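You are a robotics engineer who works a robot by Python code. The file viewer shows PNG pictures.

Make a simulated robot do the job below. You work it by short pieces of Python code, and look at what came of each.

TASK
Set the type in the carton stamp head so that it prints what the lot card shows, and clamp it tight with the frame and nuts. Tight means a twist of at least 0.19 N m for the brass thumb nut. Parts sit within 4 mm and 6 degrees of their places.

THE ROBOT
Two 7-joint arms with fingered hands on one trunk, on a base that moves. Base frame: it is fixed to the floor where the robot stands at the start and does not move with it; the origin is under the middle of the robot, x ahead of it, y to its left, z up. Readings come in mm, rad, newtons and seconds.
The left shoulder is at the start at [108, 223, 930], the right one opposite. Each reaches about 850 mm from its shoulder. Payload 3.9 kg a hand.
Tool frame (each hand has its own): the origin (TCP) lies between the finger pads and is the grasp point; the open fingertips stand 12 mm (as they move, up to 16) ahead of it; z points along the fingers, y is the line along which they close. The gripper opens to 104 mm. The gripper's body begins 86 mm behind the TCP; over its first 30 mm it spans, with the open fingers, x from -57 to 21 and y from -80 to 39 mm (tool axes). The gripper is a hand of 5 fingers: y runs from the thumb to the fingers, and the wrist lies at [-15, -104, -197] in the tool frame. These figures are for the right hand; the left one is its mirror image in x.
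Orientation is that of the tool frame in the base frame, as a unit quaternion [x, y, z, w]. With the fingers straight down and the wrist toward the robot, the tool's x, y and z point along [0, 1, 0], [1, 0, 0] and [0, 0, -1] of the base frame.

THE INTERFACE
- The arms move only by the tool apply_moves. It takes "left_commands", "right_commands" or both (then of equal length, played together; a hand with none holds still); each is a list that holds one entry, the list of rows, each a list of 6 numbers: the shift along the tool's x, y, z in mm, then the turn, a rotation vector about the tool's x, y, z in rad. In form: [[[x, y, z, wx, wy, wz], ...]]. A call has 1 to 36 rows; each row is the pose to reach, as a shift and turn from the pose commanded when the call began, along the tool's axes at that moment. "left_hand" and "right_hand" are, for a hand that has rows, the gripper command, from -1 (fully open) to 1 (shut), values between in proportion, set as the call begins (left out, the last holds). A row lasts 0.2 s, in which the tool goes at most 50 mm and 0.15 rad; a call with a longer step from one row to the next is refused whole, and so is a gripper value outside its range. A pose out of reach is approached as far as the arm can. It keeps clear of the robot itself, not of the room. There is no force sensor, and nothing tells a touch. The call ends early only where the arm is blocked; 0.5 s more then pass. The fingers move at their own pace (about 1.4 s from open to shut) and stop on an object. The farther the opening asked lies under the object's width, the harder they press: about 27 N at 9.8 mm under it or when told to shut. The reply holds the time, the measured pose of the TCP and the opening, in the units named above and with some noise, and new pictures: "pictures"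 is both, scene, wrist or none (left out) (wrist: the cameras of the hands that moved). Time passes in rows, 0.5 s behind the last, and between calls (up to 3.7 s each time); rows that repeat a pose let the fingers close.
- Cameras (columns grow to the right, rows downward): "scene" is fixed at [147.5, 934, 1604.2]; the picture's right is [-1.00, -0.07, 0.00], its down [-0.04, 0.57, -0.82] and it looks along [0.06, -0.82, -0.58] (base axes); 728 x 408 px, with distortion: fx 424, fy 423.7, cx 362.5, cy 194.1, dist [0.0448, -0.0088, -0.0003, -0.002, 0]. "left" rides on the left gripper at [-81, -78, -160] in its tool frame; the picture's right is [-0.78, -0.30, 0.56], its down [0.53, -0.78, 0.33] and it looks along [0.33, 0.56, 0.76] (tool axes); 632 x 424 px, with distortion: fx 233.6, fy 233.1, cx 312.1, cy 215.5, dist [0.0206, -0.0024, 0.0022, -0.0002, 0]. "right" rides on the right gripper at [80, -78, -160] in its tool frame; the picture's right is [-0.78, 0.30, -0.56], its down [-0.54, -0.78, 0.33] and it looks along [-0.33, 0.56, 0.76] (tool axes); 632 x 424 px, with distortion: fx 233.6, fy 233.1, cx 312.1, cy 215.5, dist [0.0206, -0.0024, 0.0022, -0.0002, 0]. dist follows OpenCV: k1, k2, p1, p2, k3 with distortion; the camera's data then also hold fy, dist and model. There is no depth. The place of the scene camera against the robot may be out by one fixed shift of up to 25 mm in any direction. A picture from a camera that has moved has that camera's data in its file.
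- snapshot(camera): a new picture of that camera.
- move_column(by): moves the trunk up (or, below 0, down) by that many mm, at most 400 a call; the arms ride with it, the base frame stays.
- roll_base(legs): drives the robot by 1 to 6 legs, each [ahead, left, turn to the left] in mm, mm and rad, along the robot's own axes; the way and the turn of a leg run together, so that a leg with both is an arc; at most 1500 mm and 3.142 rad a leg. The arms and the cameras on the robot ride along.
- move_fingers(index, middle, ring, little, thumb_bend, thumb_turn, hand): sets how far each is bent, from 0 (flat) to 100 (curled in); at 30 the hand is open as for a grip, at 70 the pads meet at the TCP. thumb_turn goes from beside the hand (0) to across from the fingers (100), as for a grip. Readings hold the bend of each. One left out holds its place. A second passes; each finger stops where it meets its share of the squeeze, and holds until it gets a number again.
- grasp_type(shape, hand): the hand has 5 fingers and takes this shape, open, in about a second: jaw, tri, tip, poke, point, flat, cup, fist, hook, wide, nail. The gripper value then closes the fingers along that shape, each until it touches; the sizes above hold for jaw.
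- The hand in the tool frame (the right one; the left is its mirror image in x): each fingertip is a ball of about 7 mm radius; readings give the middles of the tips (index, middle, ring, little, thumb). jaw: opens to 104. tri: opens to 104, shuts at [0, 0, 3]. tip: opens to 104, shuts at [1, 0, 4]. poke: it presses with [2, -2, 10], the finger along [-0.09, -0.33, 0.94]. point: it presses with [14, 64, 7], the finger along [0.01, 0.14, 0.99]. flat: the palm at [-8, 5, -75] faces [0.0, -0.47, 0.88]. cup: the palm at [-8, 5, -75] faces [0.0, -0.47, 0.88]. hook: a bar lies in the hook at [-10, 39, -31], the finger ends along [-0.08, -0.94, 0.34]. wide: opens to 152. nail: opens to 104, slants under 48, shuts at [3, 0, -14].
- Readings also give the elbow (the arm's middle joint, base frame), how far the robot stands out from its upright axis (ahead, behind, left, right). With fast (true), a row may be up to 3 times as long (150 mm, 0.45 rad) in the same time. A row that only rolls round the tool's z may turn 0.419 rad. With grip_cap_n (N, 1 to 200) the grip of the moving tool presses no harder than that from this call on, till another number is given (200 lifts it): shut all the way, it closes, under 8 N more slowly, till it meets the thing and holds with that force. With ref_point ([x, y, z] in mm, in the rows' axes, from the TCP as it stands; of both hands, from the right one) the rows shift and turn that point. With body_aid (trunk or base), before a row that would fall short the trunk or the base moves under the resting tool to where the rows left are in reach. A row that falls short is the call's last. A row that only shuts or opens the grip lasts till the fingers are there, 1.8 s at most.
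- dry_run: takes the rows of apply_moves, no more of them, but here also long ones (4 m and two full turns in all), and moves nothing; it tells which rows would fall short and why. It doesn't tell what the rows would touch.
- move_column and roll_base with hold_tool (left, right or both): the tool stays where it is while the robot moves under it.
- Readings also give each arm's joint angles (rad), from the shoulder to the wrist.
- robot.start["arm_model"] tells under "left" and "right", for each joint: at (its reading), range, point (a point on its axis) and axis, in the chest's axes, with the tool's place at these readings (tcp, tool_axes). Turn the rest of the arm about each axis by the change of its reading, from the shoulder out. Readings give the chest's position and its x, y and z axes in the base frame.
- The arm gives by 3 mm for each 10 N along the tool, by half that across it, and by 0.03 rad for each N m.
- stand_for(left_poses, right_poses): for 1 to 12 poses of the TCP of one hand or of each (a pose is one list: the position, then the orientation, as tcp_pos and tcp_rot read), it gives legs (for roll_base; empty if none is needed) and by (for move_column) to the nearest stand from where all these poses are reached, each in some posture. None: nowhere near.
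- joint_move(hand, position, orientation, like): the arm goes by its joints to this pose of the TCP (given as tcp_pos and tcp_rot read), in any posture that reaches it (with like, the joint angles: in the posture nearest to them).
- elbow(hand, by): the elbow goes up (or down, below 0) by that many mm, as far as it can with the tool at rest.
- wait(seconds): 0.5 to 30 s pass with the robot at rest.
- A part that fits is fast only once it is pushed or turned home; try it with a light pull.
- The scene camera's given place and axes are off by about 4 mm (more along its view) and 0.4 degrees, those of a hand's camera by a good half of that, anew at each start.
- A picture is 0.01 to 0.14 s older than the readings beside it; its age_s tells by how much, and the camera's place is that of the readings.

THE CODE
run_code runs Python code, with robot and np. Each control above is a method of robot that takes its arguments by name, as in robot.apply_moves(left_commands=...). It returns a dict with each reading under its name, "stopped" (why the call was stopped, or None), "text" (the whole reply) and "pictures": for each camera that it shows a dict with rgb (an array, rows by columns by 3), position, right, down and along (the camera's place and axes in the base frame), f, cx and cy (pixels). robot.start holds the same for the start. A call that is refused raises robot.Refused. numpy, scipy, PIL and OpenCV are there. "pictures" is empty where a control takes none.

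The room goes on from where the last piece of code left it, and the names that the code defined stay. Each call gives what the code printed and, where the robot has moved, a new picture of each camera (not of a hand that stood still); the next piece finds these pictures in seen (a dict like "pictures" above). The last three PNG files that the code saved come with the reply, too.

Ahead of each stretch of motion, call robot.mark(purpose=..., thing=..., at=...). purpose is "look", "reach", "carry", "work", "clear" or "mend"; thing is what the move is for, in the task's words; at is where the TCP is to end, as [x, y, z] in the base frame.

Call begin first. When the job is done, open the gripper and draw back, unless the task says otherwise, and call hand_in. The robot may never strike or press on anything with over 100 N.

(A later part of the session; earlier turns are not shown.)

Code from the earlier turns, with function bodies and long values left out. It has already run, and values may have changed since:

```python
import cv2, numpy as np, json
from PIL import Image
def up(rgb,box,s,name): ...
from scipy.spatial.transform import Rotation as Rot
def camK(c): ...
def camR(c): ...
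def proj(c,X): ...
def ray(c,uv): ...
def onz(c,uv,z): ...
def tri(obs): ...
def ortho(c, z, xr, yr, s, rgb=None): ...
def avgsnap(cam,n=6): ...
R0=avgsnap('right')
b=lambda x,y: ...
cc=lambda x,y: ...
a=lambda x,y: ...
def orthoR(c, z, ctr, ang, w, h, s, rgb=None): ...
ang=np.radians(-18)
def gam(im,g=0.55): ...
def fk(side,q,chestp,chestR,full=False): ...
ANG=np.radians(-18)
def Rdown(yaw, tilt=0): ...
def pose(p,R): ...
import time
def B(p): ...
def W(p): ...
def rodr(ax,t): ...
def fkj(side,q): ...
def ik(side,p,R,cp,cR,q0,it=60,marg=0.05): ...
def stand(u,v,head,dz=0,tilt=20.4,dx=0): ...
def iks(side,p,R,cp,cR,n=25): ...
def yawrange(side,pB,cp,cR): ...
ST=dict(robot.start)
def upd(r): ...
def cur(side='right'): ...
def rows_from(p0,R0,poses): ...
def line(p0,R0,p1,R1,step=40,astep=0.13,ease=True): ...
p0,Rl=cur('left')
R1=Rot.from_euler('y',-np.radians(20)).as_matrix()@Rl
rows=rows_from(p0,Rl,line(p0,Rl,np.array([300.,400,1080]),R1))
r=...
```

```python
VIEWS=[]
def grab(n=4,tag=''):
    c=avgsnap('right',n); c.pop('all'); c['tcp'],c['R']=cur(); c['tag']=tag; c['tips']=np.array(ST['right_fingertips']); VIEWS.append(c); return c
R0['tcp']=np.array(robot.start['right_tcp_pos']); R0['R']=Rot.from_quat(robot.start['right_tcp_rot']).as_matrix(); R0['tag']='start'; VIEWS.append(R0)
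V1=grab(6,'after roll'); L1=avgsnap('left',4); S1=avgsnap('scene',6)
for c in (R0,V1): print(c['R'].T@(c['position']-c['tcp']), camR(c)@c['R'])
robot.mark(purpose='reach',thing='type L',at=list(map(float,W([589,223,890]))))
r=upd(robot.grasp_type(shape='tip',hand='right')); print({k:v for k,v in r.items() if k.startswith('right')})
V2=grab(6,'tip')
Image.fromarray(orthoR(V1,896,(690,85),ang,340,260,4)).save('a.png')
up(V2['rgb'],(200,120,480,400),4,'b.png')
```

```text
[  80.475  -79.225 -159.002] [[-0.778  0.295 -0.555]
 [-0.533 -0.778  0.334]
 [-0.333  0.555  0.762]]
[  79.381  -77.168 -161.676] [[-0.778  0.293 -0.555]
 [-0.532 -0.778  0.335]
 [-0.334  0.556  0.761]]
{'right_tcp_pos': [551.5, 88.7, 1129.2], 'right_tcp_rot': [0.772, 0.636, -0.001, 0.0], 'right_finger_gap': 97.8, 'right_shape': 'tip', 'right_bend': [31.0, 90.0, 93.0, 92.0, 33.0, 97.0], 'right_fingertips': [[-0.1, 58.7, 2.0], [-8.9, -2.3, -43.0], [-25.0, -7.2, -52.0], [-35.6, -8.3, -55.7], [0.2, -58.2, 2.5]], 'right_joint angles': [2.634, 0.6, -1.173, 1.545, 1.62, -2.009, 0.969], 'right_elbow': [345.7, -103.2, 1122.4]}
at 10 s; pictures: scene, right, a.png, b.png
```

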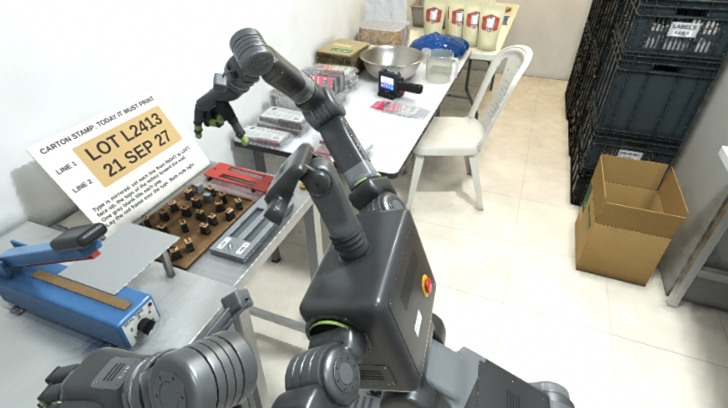

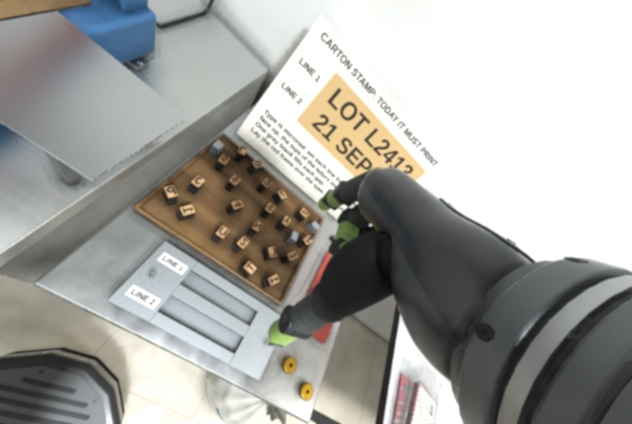

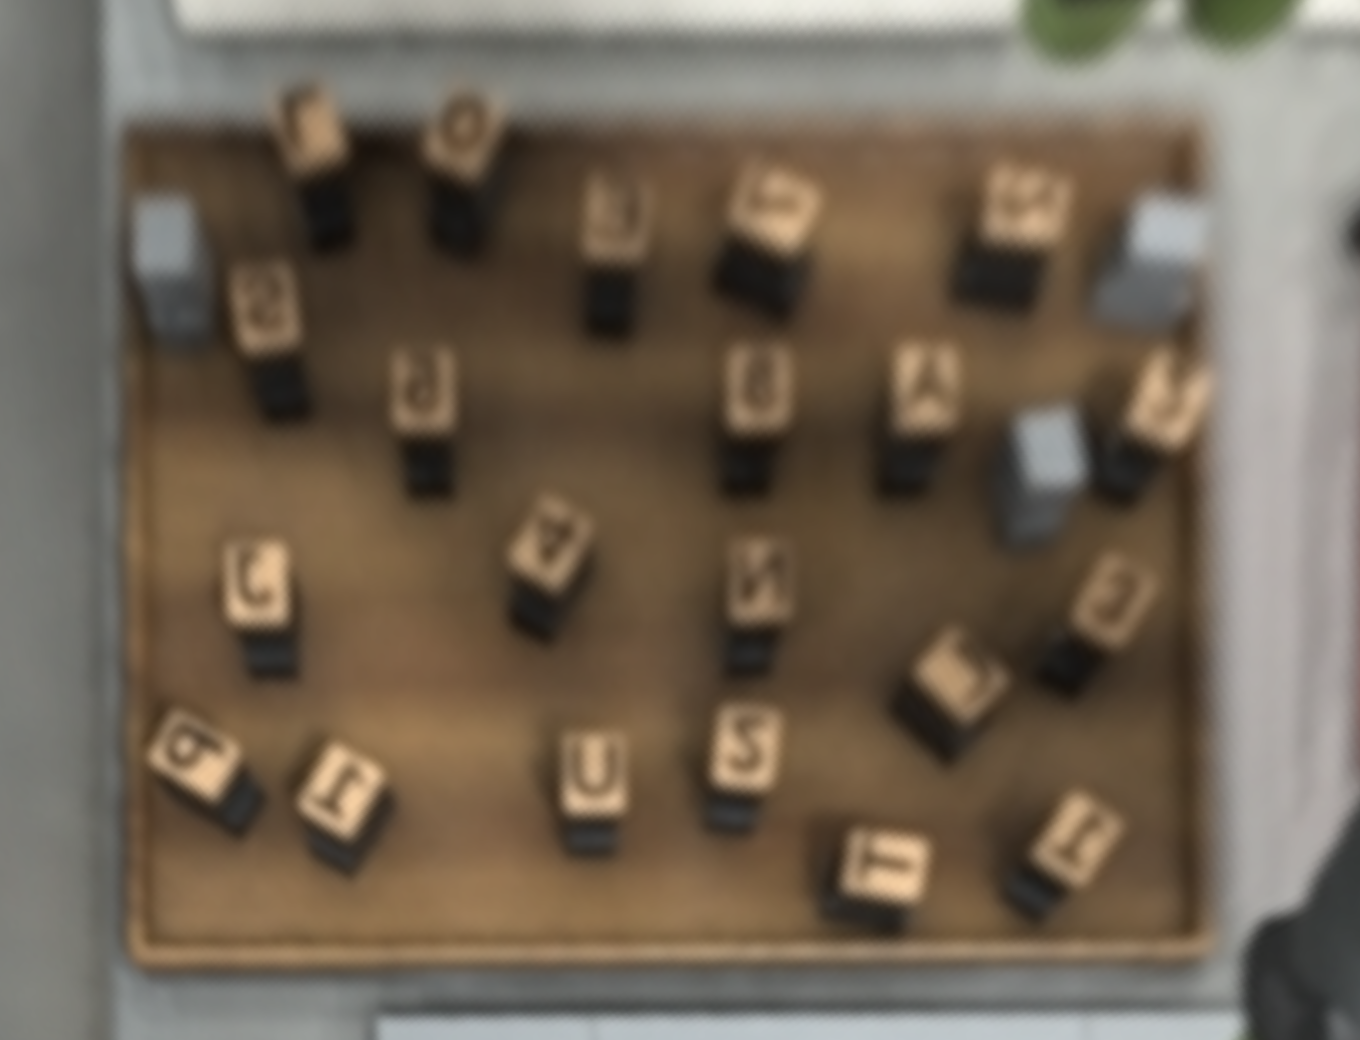

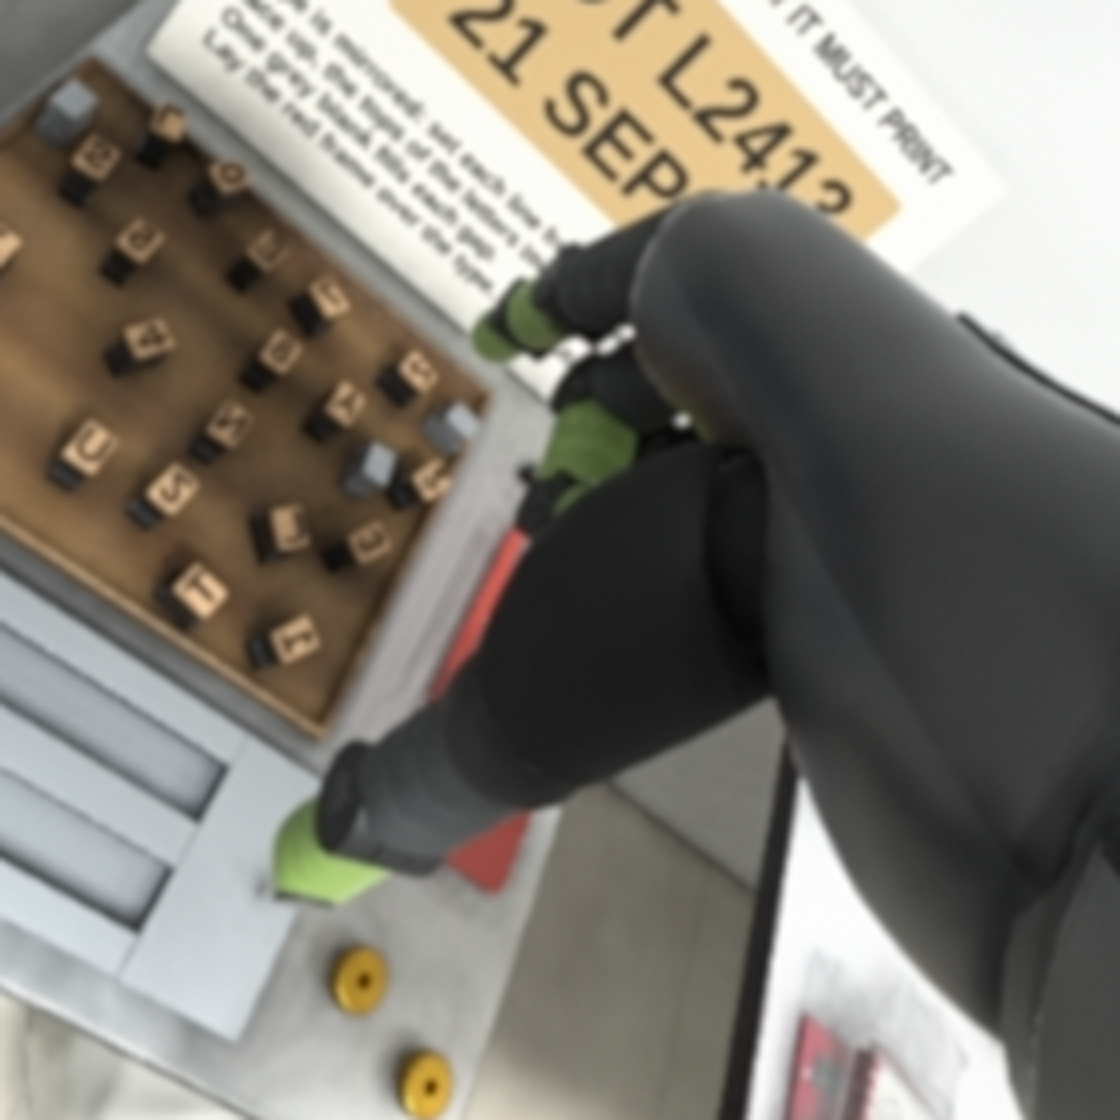

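```python
print(V1['position'],V2['position'],V1['along'],V2['along'])
LOG=[]
def run(poses,hand=None,cap=None,p0R0=None,**kw):
    p0,R0_=p0R0 if p0R0 is not None else cur()
    rows=rows_from(p0,R0_,poses)
    a_=dict(right_commands=[rows],**kw)
    if hand is not None: a_['right_hand']=float(hand)
    if cap is not None: a_['grip_cap_n']=cap
    r=upd(robot.apply_moves(**a_))
    p,R=cur()
    LOG.append(dict(tgt=poses[-1],p=p,R=R,rows=rows,t=r['time_s'],r={k:v for k,v in r.items() if k not in('pictures','text')}))
    print('t',r['time_s'],'B',B(p).round(1),'err',B(p-poses[-1][0]).round(1),'rot err deg',np.degrees(B(Rot.from_matrix(R@poses[-1][1].T).as_rotvec())).round(2),'gap',r['right_finger_gap'],'tips',r['right_fingertips'][0],r['right_fingertips'][4],'q',r['right_joint angles'],'stopped',r['stopped'])
    return r
def dry(poses):
    p0,R0_=cur(); t=robot.dry_run(right_commands=[rows_from(p0,R0_,poses)])['text']; return t.split('\n')[0]
p,R=cur()
ps=line(p,R,W([545,240,1015]),Rdown(22)); print(dry(ps))
robot.mark(purpose='reach',thing='type L',at=list(map(float,W([589,223,890]))))
run(ps,hand=0.45)
V3=grab(6,'mid')
Image.fromarray(orthoR(V3,896,(690,85),ang,340,260,4)).save('a.png')
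```

```text
[ 492.4  184.4 1289.4] [ 492.4  182.  1287.2] [ 0.478 -0.437 -0.762] [ 0.479 -0.435 -0.762]
every row is in reach
t 13.3 B [ 545.   240.6 1014.2] err [ 0.   0.6 -0.8] rot err deg [-0.3  -0.11  0.13] gap 33.0 tips [0.0, 22.0, 4.2] [0.1, -27.0, 3.0] q [2.388, 0.826, -1.227, 1.787, 1.6, -1.684, 0.735] stopped None
at 13 s; pictures: scene, right, a.png
```

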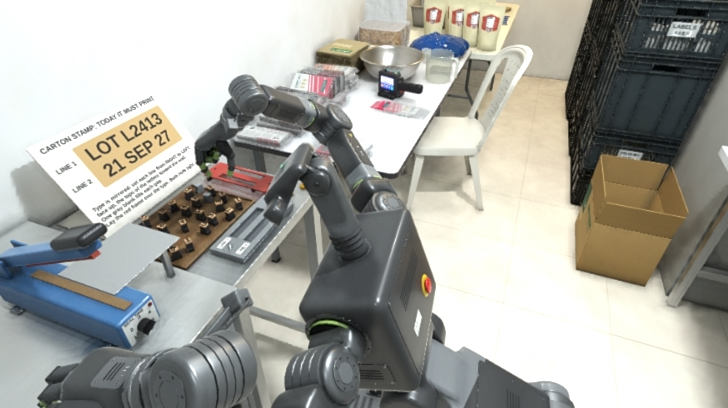

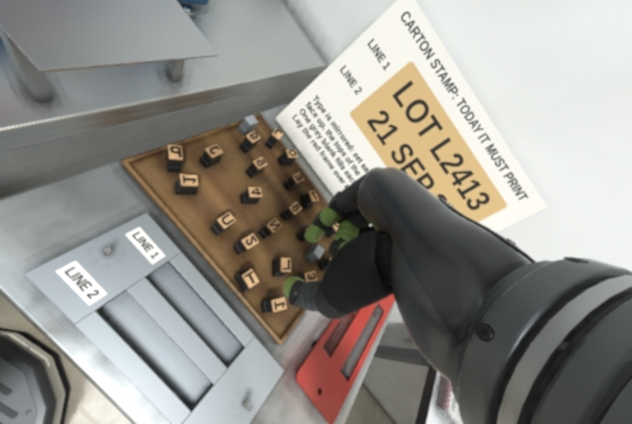

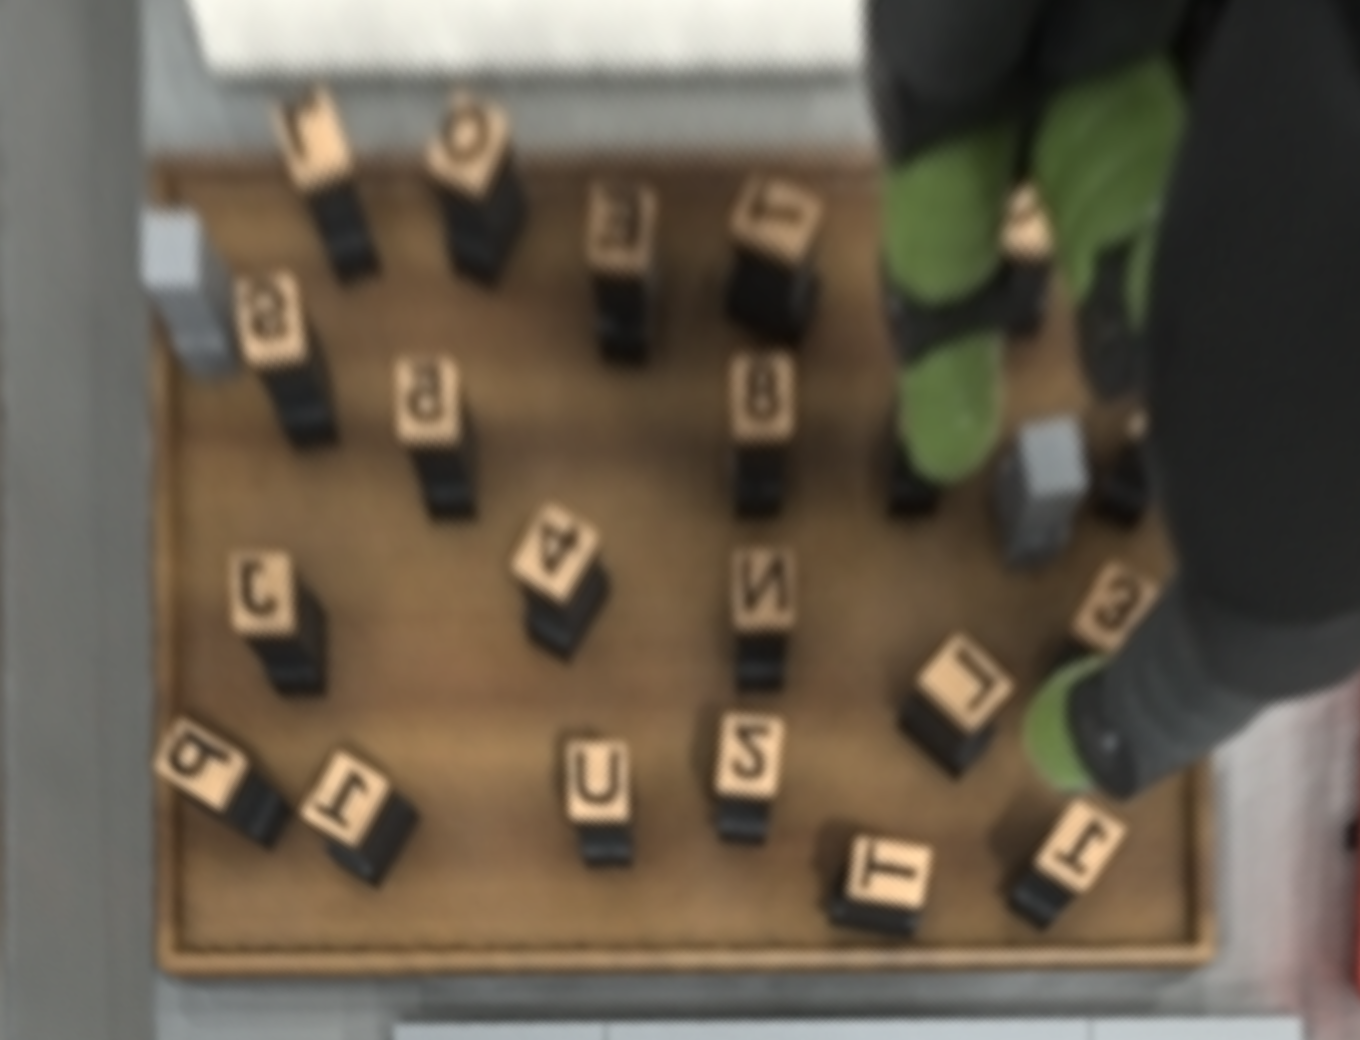

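```python
g1=cv2.cvtColor(V1['rgb'],cv2.COLOR_RGB2GRAY).astype(np.float32); g2=cv2.cvtColor(V2['rgb'],cv2.COLOR_RGB2GRAY).astype(np.float32)
for box in [(110,130,250,330),(240,40,340,150),(20,100,120,200)]:
    x0,y0,x1,y1=box
    w=np.eye(2,3,dtype=np.float32); cc_,w=cv2.findTransformECC(g1[y0:y1,x0:x1],g2[y0:y1,x0:x1],w,cv2.MOTION_TRANSLATION); print(w[:,2],cc_)
for c in VIEWS: print(c['tag'],c['R'].T@(c['position']-c['tcp']))
up(V3['rgb'],(10,200,300,424),5,'a.png')
up(gam(V3['rgb'],.7),(150,110,340,330),6,'b.png')
Image.fromarray(orthoR(V3,880,W([455,250,0]),ang,280,130,5)).save('c.png')
import subprocess; print(subprocess.run('fc-list | head -20; nproc',shell=True,capture_output=True,text=True).stdout)
```

```text
[-0.415 -0.29 ] 0.9904070024206756
[-0.364 -0.26 ] 0.9854713350941463
[-0.294 -0.377] 0.9244418830428737
start [  80.475  -79.225 -159.002]
after roll [  79.381  -77.168 -161.676]
tip [  80.02   -76.066 -158.027]
mid [  78.412  -77.817 -159.83 ]
1
at 13 s; pictures: a.png, b.png, c.png
```

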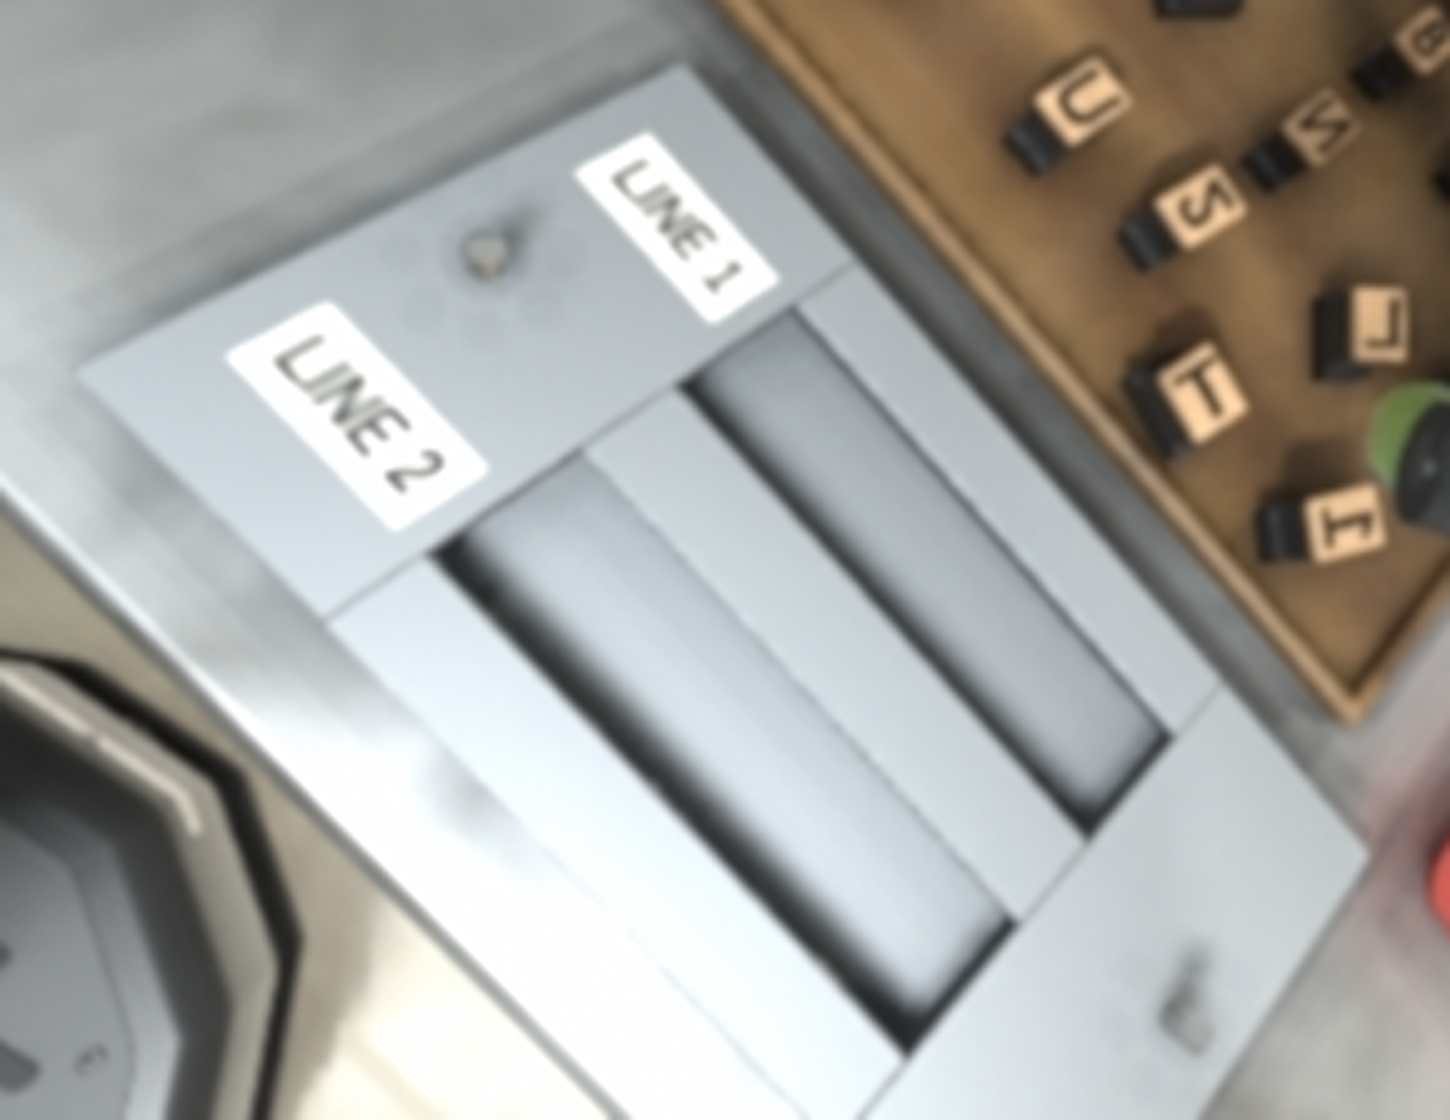

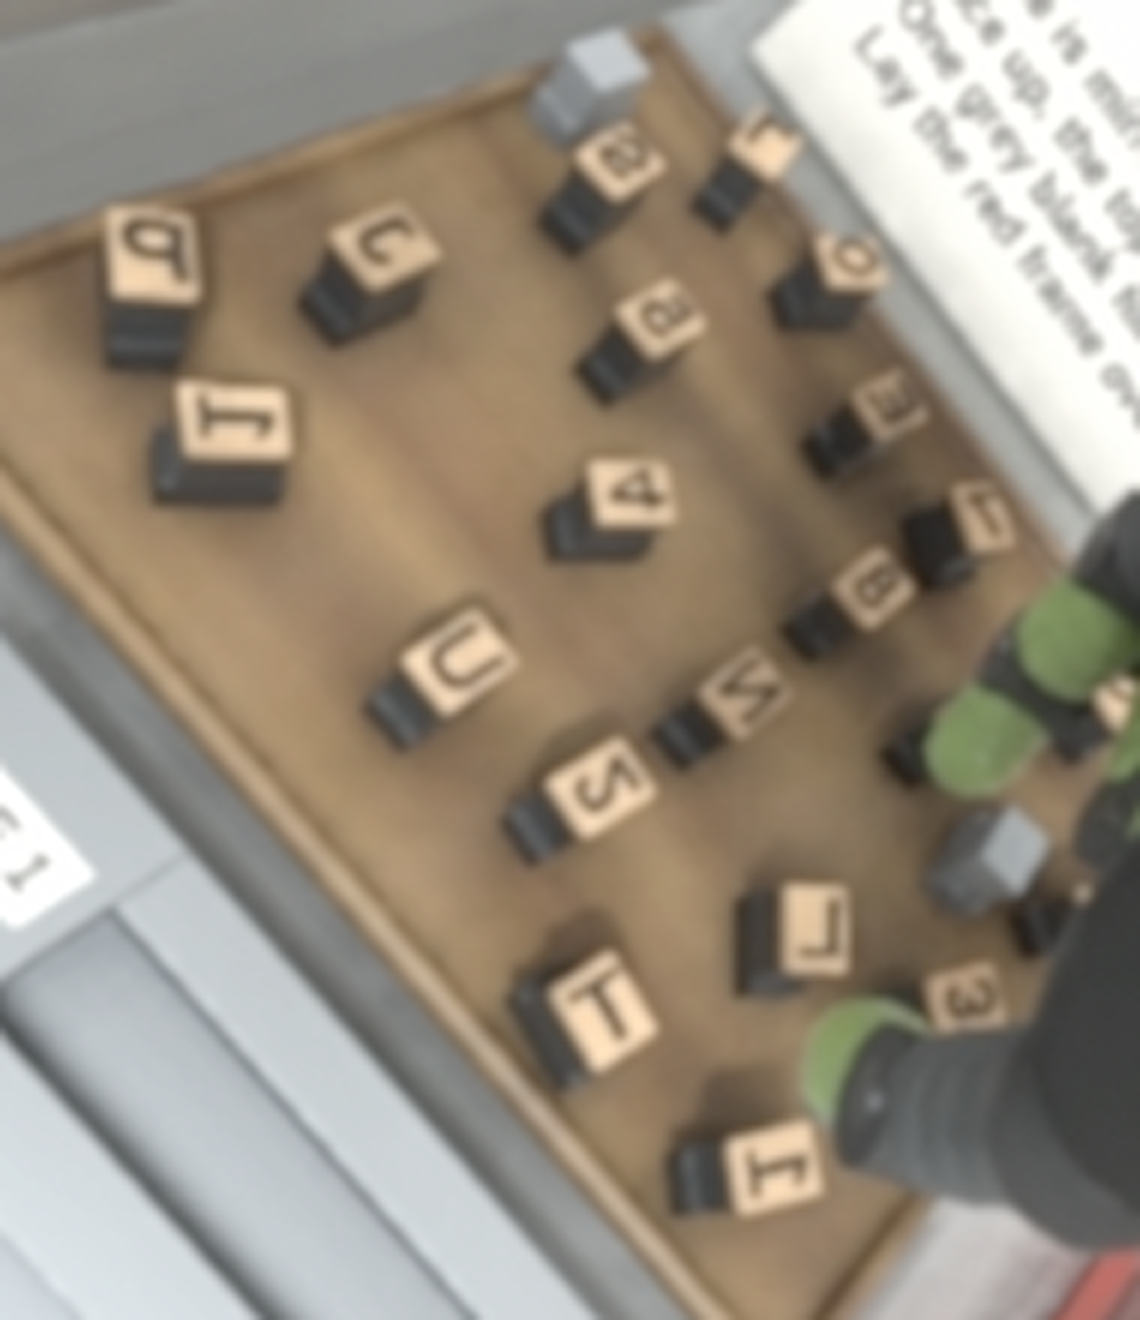

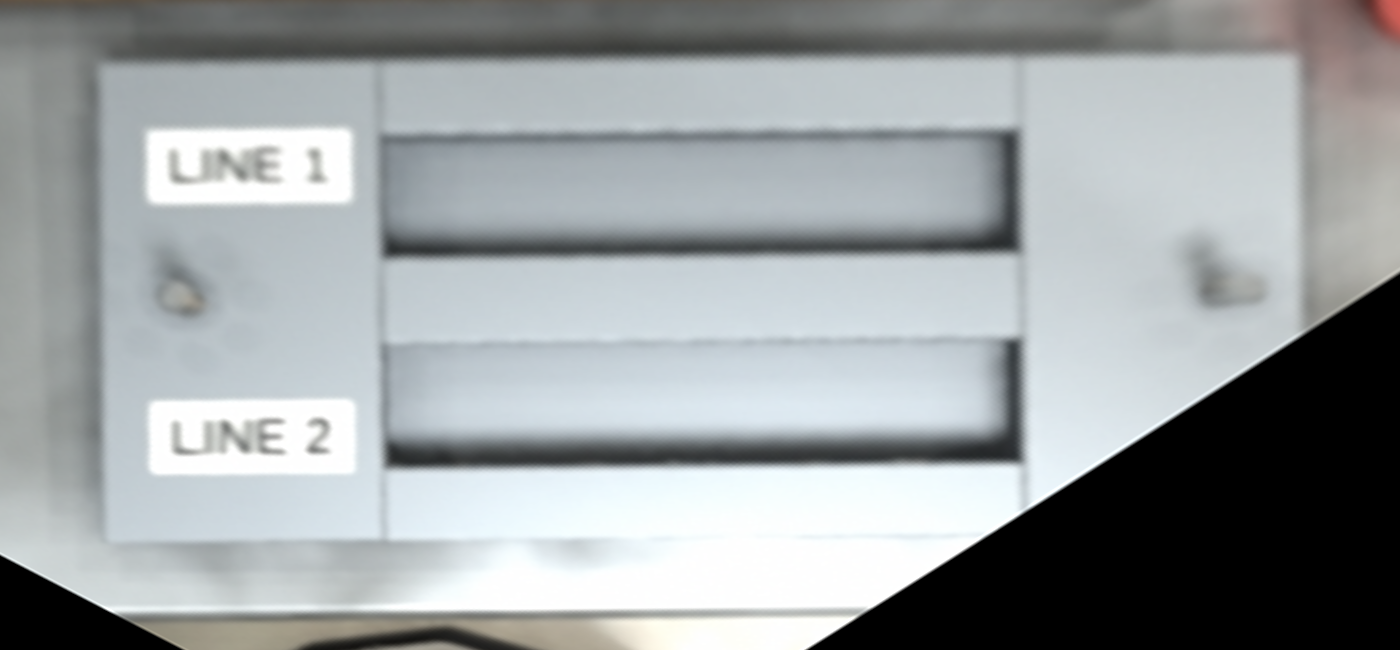

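```python
from scipy.spatial import ConvexHull
from scipy.ndimage import gaussian_filter
def lin(rgb): return (rgb.astype(np.float32)/255.)**2.2
px={1:(315,137),2:(467,142),3:(621,228),4:(778,217),5:(1030,213),6:(1175,237),7:(172,245),8:(268,318),9:(427,400),10:(762,398),11:(928,396),12:(1055,455),13:(1172,410),14:(556,553),15:(264,592),16:(765,588),17:(1117,610),18:(965,683),19:(202,766),20:(346,800),21:(597,780),22:(749,755),23:(890,872),24:(1081,846)}
th0={1:20,2:-30,3:-3,4:65,5:85,6:80,7:0,8:8,9:2,10:0,11:0,12:8,13:-30,14:-33,15:2,16:0,17:-33,18:48,19:55,20:-35,21:2,22:-5,23:85,24:-35}
c0=B([690.,85,0])
PC={k:np.array([c0[0]+(520-v[1])/4,c0[1]+(680-v[0])/4,896.,th0[k]]) for k,v in px.items()}
BL=(6,7,12)
DIM=dict(w=13.8,l=18.,lb=22.5,h=30.,hb=12.,sig=0.9)
SS=3
def cover(poly,gx,gy):
    hull=cv2.convexHull(poly.astype(np.float32),returnPoints=False).ravel(); P=poly[hull]
    c=P.mean(0); sd=np.full(gx.shape,1e3)
    for i in range(len(P)):
        p,q=P[i],P[(i+1)%len(P)]; n=np.array([q[1]-p[1],p[0]-q[0]]); L=np.hypot(*n)
        if L<1e-6: continue
        n=n/L
        if n@(c-p)<0: n=-n
        sd=np.minimum(sd,(gx-p[0])*n[0]+(gy-p[1])*n[1])
    return np.clip(sd*SS+.5,0,1).astype(np.float32)
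def pframe(P):
    # P: u,v,z(face),yaw[,rx,ry] -> origin, axes (a along length, b across to the left, up) in base frame
    R=Rot.from_euler('z',ANG+np.radians(P[3])).as_matrix()
    if len(P)>4: R=R@Rot.from_rotvec(np.radians([P[4],P[5],0])).as_matrix()
    return W(np.array(P[:3])),R
def boxpts(l,w,z0,z1): return np.array([[a*l/2,b*w/2,z] for z in (z0,z1) for a,b in ((1,1),(1,-1),(-1,-1),(-1,1))])
def blur(m,sig): return cv2.GaussianBlur(m,(0,0),sig*SS)[SS//2::SS,SS//2::SS]
class Patch:
    def __init__(s,c,P,body=True,pad=4,D=DIM,excl=None):
        o,R=pframe(P); pts=boxpts(D['lb'],D['w'],0,-D['h'] if body else -1)@R.T+o
        uv=proj(c,pts); s.x0,s.y0=np.floor(uv.min(0)-pad-3).astype(int); s.x1,s.y1=np.ceil(uv.max(0)+pad+3).astype(int)
        H,Wd=c['rgb'].shape[:2]; s.ok=s.x0>=0 and s.y0>=0 and s.x1<Wd and s.y1<H
        if not s.ok: return
        s.gx,s.gy=np.meshgrid(s.x0+(np.arange((s.x1-s.x0)*SS)-SS//2)/SS,s.y0+(np.arange((s.y1-s.y0)*SS)-SS//2)/SS)
        s.I=lin(c['rgb'][s.y0:s.y1,s.x0:s.x1]); s.c=c
        if body: m=cover(uv,s.gx,s.gy)
        else: m=cover(proj(c,boxpts(D['l'],D['w'],0,0)[:4]@R.T+o),s.gx,s.gy)
        s.m=cv2.dilate((m[SS//2::SS,SS//2::SS]>.5).astype(np.uint8),cv2.getStructuringElement(cv2.MORPH_ELLIPSE,(2*pad-1,2*pad-1)))>0
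        if excl is not None: s.m&=~excl[s.y0:s.y1,s.x0:s.x1]
        s.wt=None
    def basis(s,P,D,glyph=True):
        o,R=pframe(P); c=s.c; pr=lambda X:proj(c,X@R.T+o)
        face=cover(pr(boxpts(D['l'],D['w'],0,0)[:4]),s.gx,s.gy)
        neck=cover(pr(boxpts(D['l'],D['w'],0,D['hb']-D['h'])),s.gx,s.gy)
        base=cover(pr(boxpts(D['lb'],D['w'],D['hb']-D['h'],-D['h'])),s.gx,s.gy)
        top=cover(pr(boxpts(D['lb'],D['w'],D['hb']-D['h'],0)[:4]),s.gx,s.gy)
        allb=np.maximum(neck,base); bg=1-allb
        xx=(s.gx-s.gx.mean())/20; yy=(s.gy-s.gy.mean())/20
        L=[face,np.clip(allb-face,0,1),np.clip(top-neck,0,1),bg,bg*xx,bg*yy,bg*xx*yy,bg*xx*xx,bg*yy*yy]
        if glyph:
            q=np.array([[1,1],[1,-1],[-1,-1],[-1,1.]])*8
            Hm=cv2.getPerspectiveTransform(pr(np.c_[q,np.zeros(4)]).astype(np.float32),q.astype(np.float32))
            den=Hm[2,0]*s.gx+Hm[2,1]*s.gy+Hm[2,2]; A=(Hm[0,0]*s.gx+Hm[0,1]*s.gy+Hm[0,2])/den; Bq=(Hm[1,0]*s.gx+Hm[1,1]*s.gy+Hm[1,2])/den
            for a_ in np.linspace(-4.8,4.8,6):
                ta=np.clip(1-abs(A-a_)/1.92,0,1)
                for b_ in np.linspace(-3.4,3.4,5): L.append(ta*np.clip(1-abs(Bq-b_)/1.7,0,1))
        return np.stack([blur(x.astype(np.float32),D['sig']) for x in L],-1)
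    def res(s,P,D,glyph=True,full=False):
        Bs=s.basis(P,D,glyph); A=Bs[s.m].astype(float); y=s.I[s.m].astype(float)
        if s.wt is None: s.wt=1/np.sqrt(y.mean(1)+0.03)
        w=s.wt[:,None]; A=A*w
        co=np.linalg.solve(A.T@A+1e-3*np.eye(A.shape[1]),A.T@(y*w))
        if full: return Bs@co
        return ((A@co-y*w)@np.array([.45,.35,.2]))
def gn(f,x,steps,it=6,huber=None,verbose=False):
    x=np.array(x,float); steps=np.array(steps,float)
    for k in range(it):
        r=f(x); J=np.stack([(f(x+np.eye(len(x))[i]*steps[i])-f(x-np.eye(len(x))[i]*steps[i]))/2 for i in range(len(x))],1)
        sc=1.5*np.median(abs(r))*(huber or 2.5)+1e-9; w=1/(1+(r/sc)**2/4)
        Hh=J.T@(J*w[:,None]); d=-np.linalg.solve(Hh+1e-4*np.trace(Hh)/len(x)*np.eye(len(x)),J.T@(w*r))
        d*=min(1,10/max(abs(d).max(),1e-9)); x=x+d*steps
        if verbose: print(x,np.sqrt(np.mean(r**2)))
        if abs(d).max()<0.15: break
    return x,float(np.sqrt(np.mean(f(x)**2)))
def fitpiece(c,P,D=DIM,body=True,glyph=True,excl=None,it=6,pad=3):
    P=np.array(P,float)
    for rep in range(2):
        pa=Patch(c,P,body,pad,D,excl)
        if not pa.ok or pa.m.sum()<60: return None,9,pa
        x,e=gn(lambda x:pa.res(np.r_[x[0],x[1],P[2],x[2],P[4:]],D,glyph),[P[0],P[1],P[3]],[.15,.15,.8],it)
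        mv=np.hypot(x[0]-P[0],x[1]-P[1]); P[[0,1,3]]=x
        if mv<0.8: break
    return P,e,pa
def showfits(items,name,s=7):
    ims=[]
    for pa,P,D,g in items:
        a1=pa.I; a2=pa.res(P,D,g,True)*pa.m[...,None]
        im=(np.clip(np.vstack([a1,a2]),0,1)**(1/3.)*255).astype(np.uint8); ims.append(cv2.resize(im,None,fx=s,fy=s,interpolation=cv2.INTER_NEAREST))
    H=max(i.shape[0] for i in ims); Image.fromarray(np.hstack([np.pad(i,((0,H-i.shape[0]),(0,4),(0,0))) for i in ims])).save(name)
t0=time.time(); items=[]
for k in (21,22,23,18,20,15,19):
    P,e,pa=fitpiece(V3,PC[k]); print(k,P,e); items.append((pa,P,DIM,True))
print(time.time()-t0); showfits(items,'a.png',6)
```

```text
21 [564.449 314.501 896.      0.451] 0.07742582880933986
22 [571.131 276.37  896.     -6.426] 0.08752258265200939
23 [541.879 241.611 896.     80.909] 0.07426250562469071
18 [589.035 222.857 896.     46.986] 0.05491905584809079
20 [560.156 377.536 896.    -30.13 ] 0.06532260547554804
15 [611.598 398.522 896.      1.685] 0.05179701667606314
19 [568.404 413.137 896.     57.359] 0.11879883388026814
1.9293689727783203
at 13 s; pictures: a.png
```

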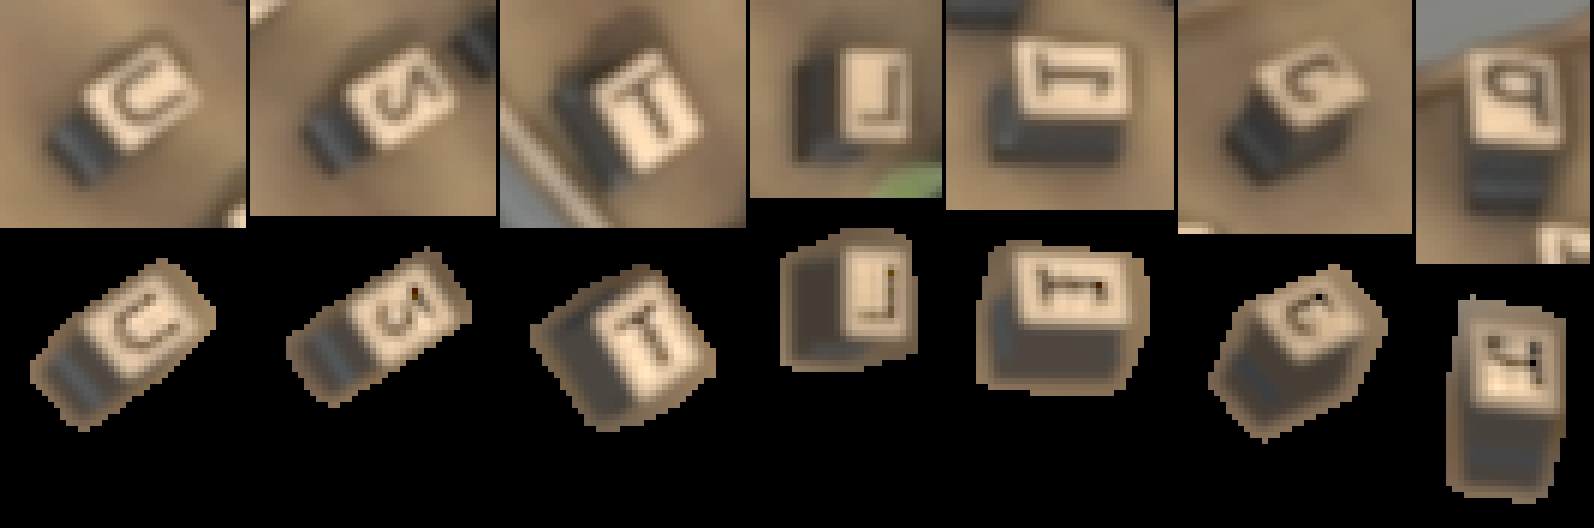

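```python
def fitdims(obs,D,keys,rounds=4):
    D=dict(D); obs=[list(o) for o in obs]
    for it in range(rounds):
        pas=[]
        for o in obs:
            P,e,pa=fitpiece(o[0],o[1],D,glyph=o[2],it=3); o[1]=P; pas.append(pa)
        f=lambda x:np.concatenate([pa.res(o[1],{**D,**dict(zip(keys,x))},o[2]) for pa,o in zip(pas,obs)])
        x,e=gn(f,[D[k] for k in keys],[0.03 if k=='sig' else .2 for k in keys],2)
        D.update(zip(keys,map(float,x))); print({k:round(v,2) for k,v in D.items()},round(e,4))
    return D,obs,pas
obs=[(V3,PC[k],True) for k in (21,22,23,20,15,14,16,9)]+[(R0,PC[k],True) for k in (21,23,24,18)]
D1,obs,pas=fitdims(obs,DIM,['w','l','lb','h','hb','sig'],5)
showfits([(pa,o[1],D1,True) for pa,o in zip(pas,obs)][:8],'a.png',5)
showfits([(pa,o[1],D1,True) for pa,o in zip(pas,obs)][8:],'b.png',7)
for o in obs: print(o[1])
```

```text
{'w': 13.48, 'l': 17.33, 'lb': 23.89, 'h': 28.96, 'hb': 11.6, 'sig': 1.23} 0.048
{'w': 13.44, 'l': 17.3, 'lb': 24.34, 'h': 29.29, 'hb': 11.87, 'sig': 1.27} 0.0458
{'w': 13.44, 'l': 17.32, 'lb': 24.36, 'h': 29.32, 'hb': 11.84, 'sig': 1.28} 0.046
{'w': 13.44, 'l': 17.32, 'lb': 24.38, 'h': 29.34, 'hb': 11.86, 'sig': 1.28} 0.0461
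{'w': 13.44, 'l': 17.32, 'lb': 24.38, 'h': 29.34, 'hb': 11.86, 'sig': 1.28} 0.0461
[564.584 314.549 896.      0.169]
[571.164 276.341 896.     -6.368]
[542.006 241.482 896.     80.786]
[560.211 377.6   896.    -30.411]
[611.801 398.717 896.      2.382]
[622.074 325.153 896.    -30.855]
[612.843 273.098 896.      1.328]
[660.075 357.358 896.      0.241]
[564.124 315.28  896.      1.674]
[541.231 242.228 896.     80.499]
[547.492 194.282 896.    -32.193]
[588.301 223.055 896.     45.591]
at 13 s; pictures: a.png, b.png
```

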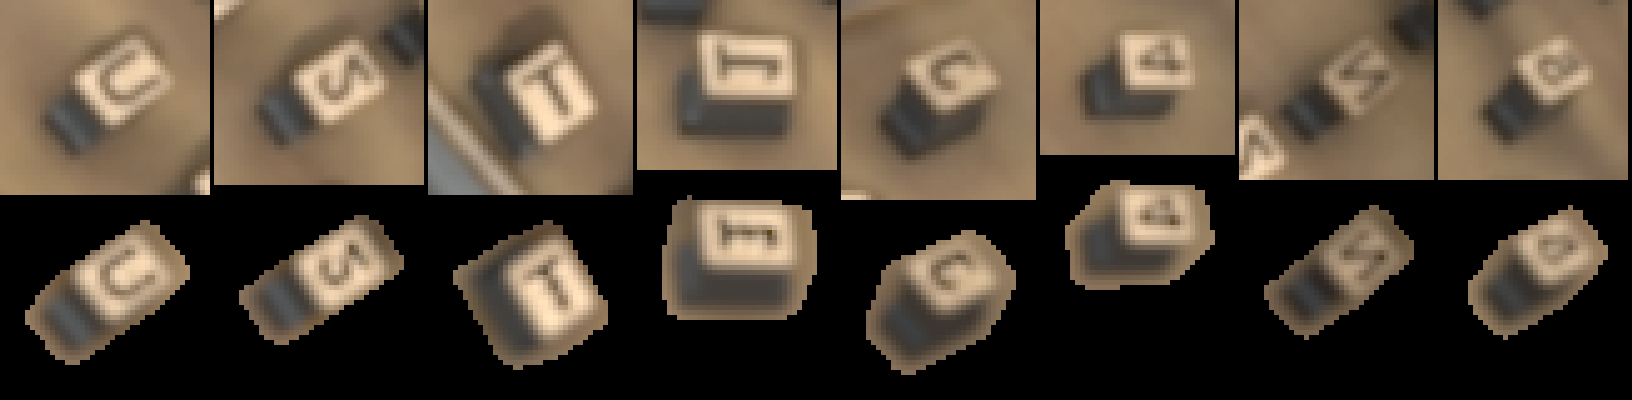

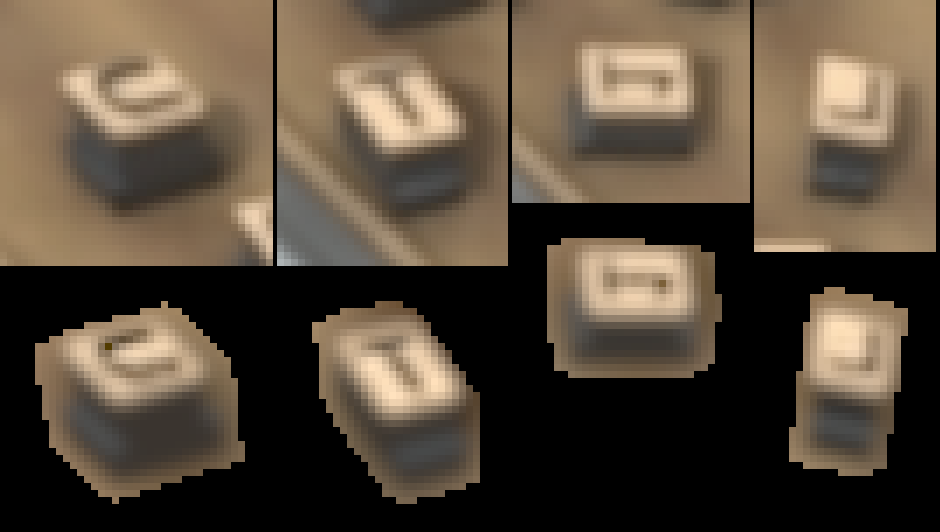

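```python
DIM.update(w=13.5,l=17.3,lb=23.5,h=28.5,hb=11.8,sig=1.22)
from scipy.ndimage import map_coordinates
def handmask(c):
    im=c['rgb'].astype(int); m=np.zeros(im.shape[:2],np.uint8)
    cv2.fillPoly(m,[np.array([[632,255],[530,258],[400,165],[368,164],[352,178],[355,232],[385,296],[420,330],[448,380],[452,424],[632,424]],np.int32)],1)
    # fingers: capsules in the tool frame
    tips=c['tips']; Rm=np.array([[-0.778,0.295,-0.555],[-0.533,-0.778,0.334],[-0.333,0.555,0.762]])
    cm=dict(c); cm.update(position=np.array([80,-78,-160.]),right=Rm[0],down=Rm[1],along=Rm[2])
    def cap(p,q,r0,r1):
        for t in np.linspace(0,1,14):
            X=p+(q-p)*t; uv=proj(cm,X); d=(X-cm['position'])@Rm[2]
            cv2.circle(m,tuple(int(round(x)) for x in uv),int((r0+(r1-r0)*t)*234/d*1.08+1),1,-1)
    cap(tips[0],np.array([3,tips[0][1]*.6+20,-30.]),8,10); cap(np.array([3,tips[0][1]*.6+20,-30.]),np.array([5,28,-72.]),10,12)
    cap(tips[4],np.array([0,tips[4][1]*.55-28,-45.]),10,13); cap(np.array([0,tips[4][1]*.55-28,-45.]),np.array([0,-38,-85.]),13,18)
    cap(tips[1],np.array([-8,25,-35.]),10,11); cap(np.array([-8,25,-35.]),np.array([-8,25,-70.]),11,11);cap(tips[1],np.array([0,-30,-70.]),12,12)
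    g=((im[...,1]-im[...,0]>8)&(im[...,1]-im[...,2]>25)).astype(np.uint8); g[:170]=0; g[:,:255]=0
    m|=cv2.dilate(g,np.ones((3,3),np.uint8))
    return m>0
R0['tips']=np.array(robot.start['right_fingertips'])
HEAD=dict(u=455.5,v=250.,z=880.,yaw=0.3,ci=9.,co=33.,cl=64.,hw=48.,hl=120.,lu=27.,lv=90.,lw=7.5,ll=20.5)
def hpt(H,a,b,dz=0.):
    t=np.radians(H['yaw']); a=np.asarray(a,float); b=np.asarray(b,float)
    return W(np.stack([H['u']+a*np.cos(t)-b*np.sin(t),H['v']+a*np.sin(t)+b*np.cos(t),H['z']+dz+0*a],-1))
def hsegs(H):
    # name, p, q (head coords), outward (to darker) normal, kind
    S=[]
    for ln,sg in ((1,1),(2,-1)):
        for j,b0 in enumerate(np.linspace(-60,40,6)):
            S.append((f'ci{ln}_{j}',(sg*H['ci'],b0),(sg*H['ci'],b0+20),(sg,0)))
            S.append((f'co{ln}_{j}',(sg*H['co'],b0),(sg*H['co'],b0+20),(-sg,0)))
        for e in (1,-1):
            S.append((f'ce{ln}{e}',(sg*13,e*H['cl']),(sg*29,e*H['cl']),(0,-e)))
            S.append((f'la{ln}{e}',(sg*H['lu']+e*H['lw'],H['lv']-17),(sg*H['lu']+e*H['lw'],H['lv']+17),(e,0)))
            S.append((f'lb{ln}{e}',(sg*H['lu']-4.5,H['lv']+e*H['ll']),(sg*H['lu']+4.5,H['lv']+e*H['ll']),(0,e)))
    for j,b0 in enumerate(np.linspace(-115,77,6)): S.append((f'far{j}',(H['hw'],b0),(H['hw'],b0+38),(1,0)))
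    for e in (1,-1):
        for j,(a0,a1) in enumerate(((-46,-36),(-6,6),(36,46))): S.append((f'seam{e}_{j}',(a0,e*H['cl']),(a1,e*H['cl']),(0,1)))
    return S
def measure_edges(c,H,mask,rng_=3.0):
    G=lin(c['rgb']).mean(-1); out=[]
    for name,p,q,n in hsegs(H):
        t=np.linspace(0,1,16); a_=p[0]+(q[0]-p[0])*t; b_=p[1]+(q[1]-p[1])*t
        uv=proj(c,hpt(H,a_,b_)); uvn=proj(c,hpt(H,a_+n[0],b_+n[1]))
        tg=uv[-1]-uv[0]; tg/=np.linalg.norm(tg); nn=np.array([tg[1],-tg[0]]); 
        if nn@(uvn-uv).mean(0)<0: nn=-nn
        s=np.arange(-rng_-1.5,rng_+1.51,0.1); Pp=uv[:,None]+s[None,:,None]*nn
        if Pp.min()<2 or Pp[...,0].max()>G.shape[1]-3 or Pp[...,1].max()>G.shape[0]-3: continue
        if mask[np.round(Pp[...,1]).astype(int),np.round(Pp[...,0]).astype(int)].any(): continue
        x0,y0=np.maximum(np.floor(Pp.reshape(-1,2).min(0)).astype(int)-4,0); x1,y1=np.ceil(Pp.reshape(-1,2).max(0)).astype(int)+5
        prof=map_coordinates(G[y0:y1,x0:x1],[Pp[...,1]-y0,Pp[...,0]-x0],order=3,mode='nearest').mean(0)
        prof=gaussian_filter(prof,3,mode='nearest')
        if name.startswith('seam'):
            d=np.gradient(np.gradient(gaussian_filter(prof,4,mode='nearest')))*100/prof.mean(); thr=0.015
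        else: d=-np.gradient(prof)*10/prof.max(); thr=0.05
        ok=abs(s)<=rng_; i=np.argmax(np.where(ok,d,-9))
        if d[i]<thr or abs(s[i])>rng_-0.15: continue
        sig=0.25 if name.startswith(('la','lb','seam')) else (0.25 if d[i]>0.2 else 0.7)
        out.append((name,proj(c,hpt(H,a_.mean(),b_.mean()))+nn*s[i],nn,sig,float(d[i])))
    return out
def posed(c,x,dl=None):
    # x: world shift(3), world rotvec(3, mrad) ; dl: mount error in camera axes
    Rc=camR(c['raw'] if 'raw' in c else c); p=(c['raw'] if 'raw' in c else c)['position']
    if dl is not None:
        p=p+Rc.T@dl[:3]; Rc=Rot.from_rotvec(-dl[3:]/1000).as_matrix()@Rc
    Rc=Rc@Rot.from_rotvec(x[3:]/1000).as_matrix().T
    o=dict(c); o.update(position=p+x[:3],right=Rc[0],down=Rc[1],along=Rc[2])
    if 'raw' not in o: o['raw']={k:c[k] for k in ('position','right','down','along')}
    return o
def bodymask(c,Ps,D=DIM,dil=2):
    m=np.zeros(c['rgb'].shape[:2],np.uint8)
    for P in Ps:
        o,R=pframe(P); pts=np.vstack([boxpts(D['l'],D['w'],0,0),boxpts(D['lb'],D['w'],D['hb']-D['h'],-D['h'])])@R.T+o
        if ((pts-c['position'])@c['along']).min()<30: continue
        uv=proj(c,pts)
        if abs(uv).max()>900: continue
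        cv2.fillConvexPoly(m,cv2.convexHull(np.round(uv).astype(np.int32)),1)
    return cv2.dilate(m,cv2.getStructuringElement(cv2.MORPH_ELLIPSE,(2*dil+1,2*dil+1)))>0
def observe(c,PCs,keys=None,hm=None):
    hm=handmask(c) if hm is None else hm; out={}
    for k in (keys or PCs):
        P=PCs[k]; o,R=pframe(P)
        if (o-c['position'])@c['along']<60: continue
        uv=proj(c,boxpts(DIM['l'],DIM['w'],0,0)@R.T+o).round().astype(int)
        if uv.min()<8 or uv[:,0].max()>622 or uv[:,1].max()>414 or hm[uv[:,1],uv[:,0]].any(): continue
        ex=hm|bodymask(c,[PCs[j] for j in PCs if j!=k],dil=1)
        Q,e,pa=fitpiece(c,P,DIM,glyph=k not in BL,excl=ex,it=4)
        if Q is None: continue
        out[k]=(proj(c,W(Q[:3])),Q[3],e,Q)
    return out
t0=time.time()
for c in (R0,V1,V3):
    c['obs']=observe(c,PC); c['edges']=measure_edges(c,HEAD,handmask(c))
    print(c['tag'],len(c['obs']),len(c['edges']),time.time()-t0)
for k in PC: print(k,[ (c['obs'][k][3][[0,1,3]].round(1).tolist(),round(c['obs'][k][2],3)) if k in c['obs'] else None for c in (R0,V1,V3)])
im=V3['rgb'].copy(); im[handmask(V3)]//=2; im=cv2.resize(im,None,fx=3,fy=3,interpolation=cv2.INTER_CUBIC)
for e in V3['edges']: cv2.circle(im,tuple((e[1]*3+1).round().astype(int).tolist()),2,(255,0,0),-1)
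Image.fromarray(im[300:,:1400]).save('a.png')
```

```text
start 24 10 7.572161912918091
after roll 24 13 17.093108415603638
mid 17 13 21.282207489013672
1 [([724.6, 385.3, 10.3], 0.058), ([727.5, 382.4, -16.4], 0.051), ([725.5, 385.9, 21.9], 0.058)]
2 [([725.1, 347.3, -21.2], 0.065), ([724.8, 345.8, -40.5], 0.067), ([724.8, 347.1, -28.2], 0.054)]
3 [([702.3, 309.0, -6.4], 0.032), ([705.4, 309.7, -8.2], 0.022), ([702.8, 308.9, -5.1], 0.029)]
4 [([705.0, 269.6, 67.2], 0.037), ([708.1, 270.0, 64.3], 0.037), ([705.5, 269.6, 64.1], 0.03)]
5 [([705.5, 206.9, 82.4], 0.032), ([708.6, 207.3, 81.8], 0.036), None]
6 [([699.5, 169.3, 79.8], 0.045), ([701.8, 171.0, 77.5], 0.08), None]
7 [([697.7, 421.3, -2.7], 0.034), ([700.8, 423.3, -0.9], 0.035), ([697.4, 421.4, -2.4], 0.056)]
8 [([679.2, 396.3, 8.0], 0.029), ([682.6, 397.7, 8.9], 0.024), ([679.9, 396.6, 8.1], 0.045)]
9 [([659.5, 357.5, 1.0], 0.044), ([662.3, 358.2, -0.2], 0.02), ([660.0, 357.3, 0.5], 0.038)]
10 [([660.2, 274.1, 1.4], 0.034), ([663.2, 274.2, 0.3], 0.024), ([660.8, 273.5, 0.9], 0.021)]
11 [([660.3, 232.3, 1.5], 0.031), ([663.5, 232.0, -0.2], 0.022), None]
12 [([644.8, 199.1, 8.7], 0.063), ([647.8, 201.2, 13.2], 0.056), None]
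13 [([657.5, 171.3, -24.6], 0.048), ([660.6, 171.6, -24.1], 0.055), None]
14 [([621.4, 325.5, -30.1], 0.037), ([624.3, 326.3, -29.5], 0.019), ([622.0, 325.1, -30.9], 0.035)]
15 [([611.5, 399.1, 0.2], 0.057), ([614.0, 399.9, 0.6], 0.035), ([611.7, 398.7, 2.3], 0.029)]
16 [([612.3, 273.3, 1.4], 0.06), ([614.6, 274.0, 2.3], 0.017), ([612.7, 273.1, 1.1], 0.023)]
17 [([607.0, 185.5, -30.8], 0.037), ([609.9, 185.4, -29.8], 0.02), None]
18 [([588.2, 223.0, 45.7], 0.051), ([591.3, 223.7, 44.1], 0.028), ([589.2, 222.7, 46.2], 0.038)]
19 [([568.2, 414.3, 59.2], 0.075), ([571.2, 415.1, 59.7], 0.05), ([568.8, 413.6, 58.6], 0.084)]
20 [([559.7, 377.9, -30.6], 0.04), ([562.4, 378.7, -29.7], 0.042), ([560.2, 377.6, -30.2], 0.053)]
21 [([564.0, 315.2, 1.2], 0.059), ([566.3, 315.4, 0.1], 0.031), ([564.5, 314.6, 0.2], 0.05)]
22 [([570.4, 277.2, -6.8], 0.044), ([572.9, 277.3, -6.3], 0.031), ([571.1, 276.4, -6.4], 0.055)]
23 [([541.2, 242.1, 80.4], 0.048), ([543.6, 242.2, 80.7], 0.041), ([542.0, 241.5, 80.9], 0.058)]
24 [([547.5, 194.2, -32.1], 0.04), ([549.8, 194.4, -32.1], 0.041), None]
at 13 s; pictures: a.png
```

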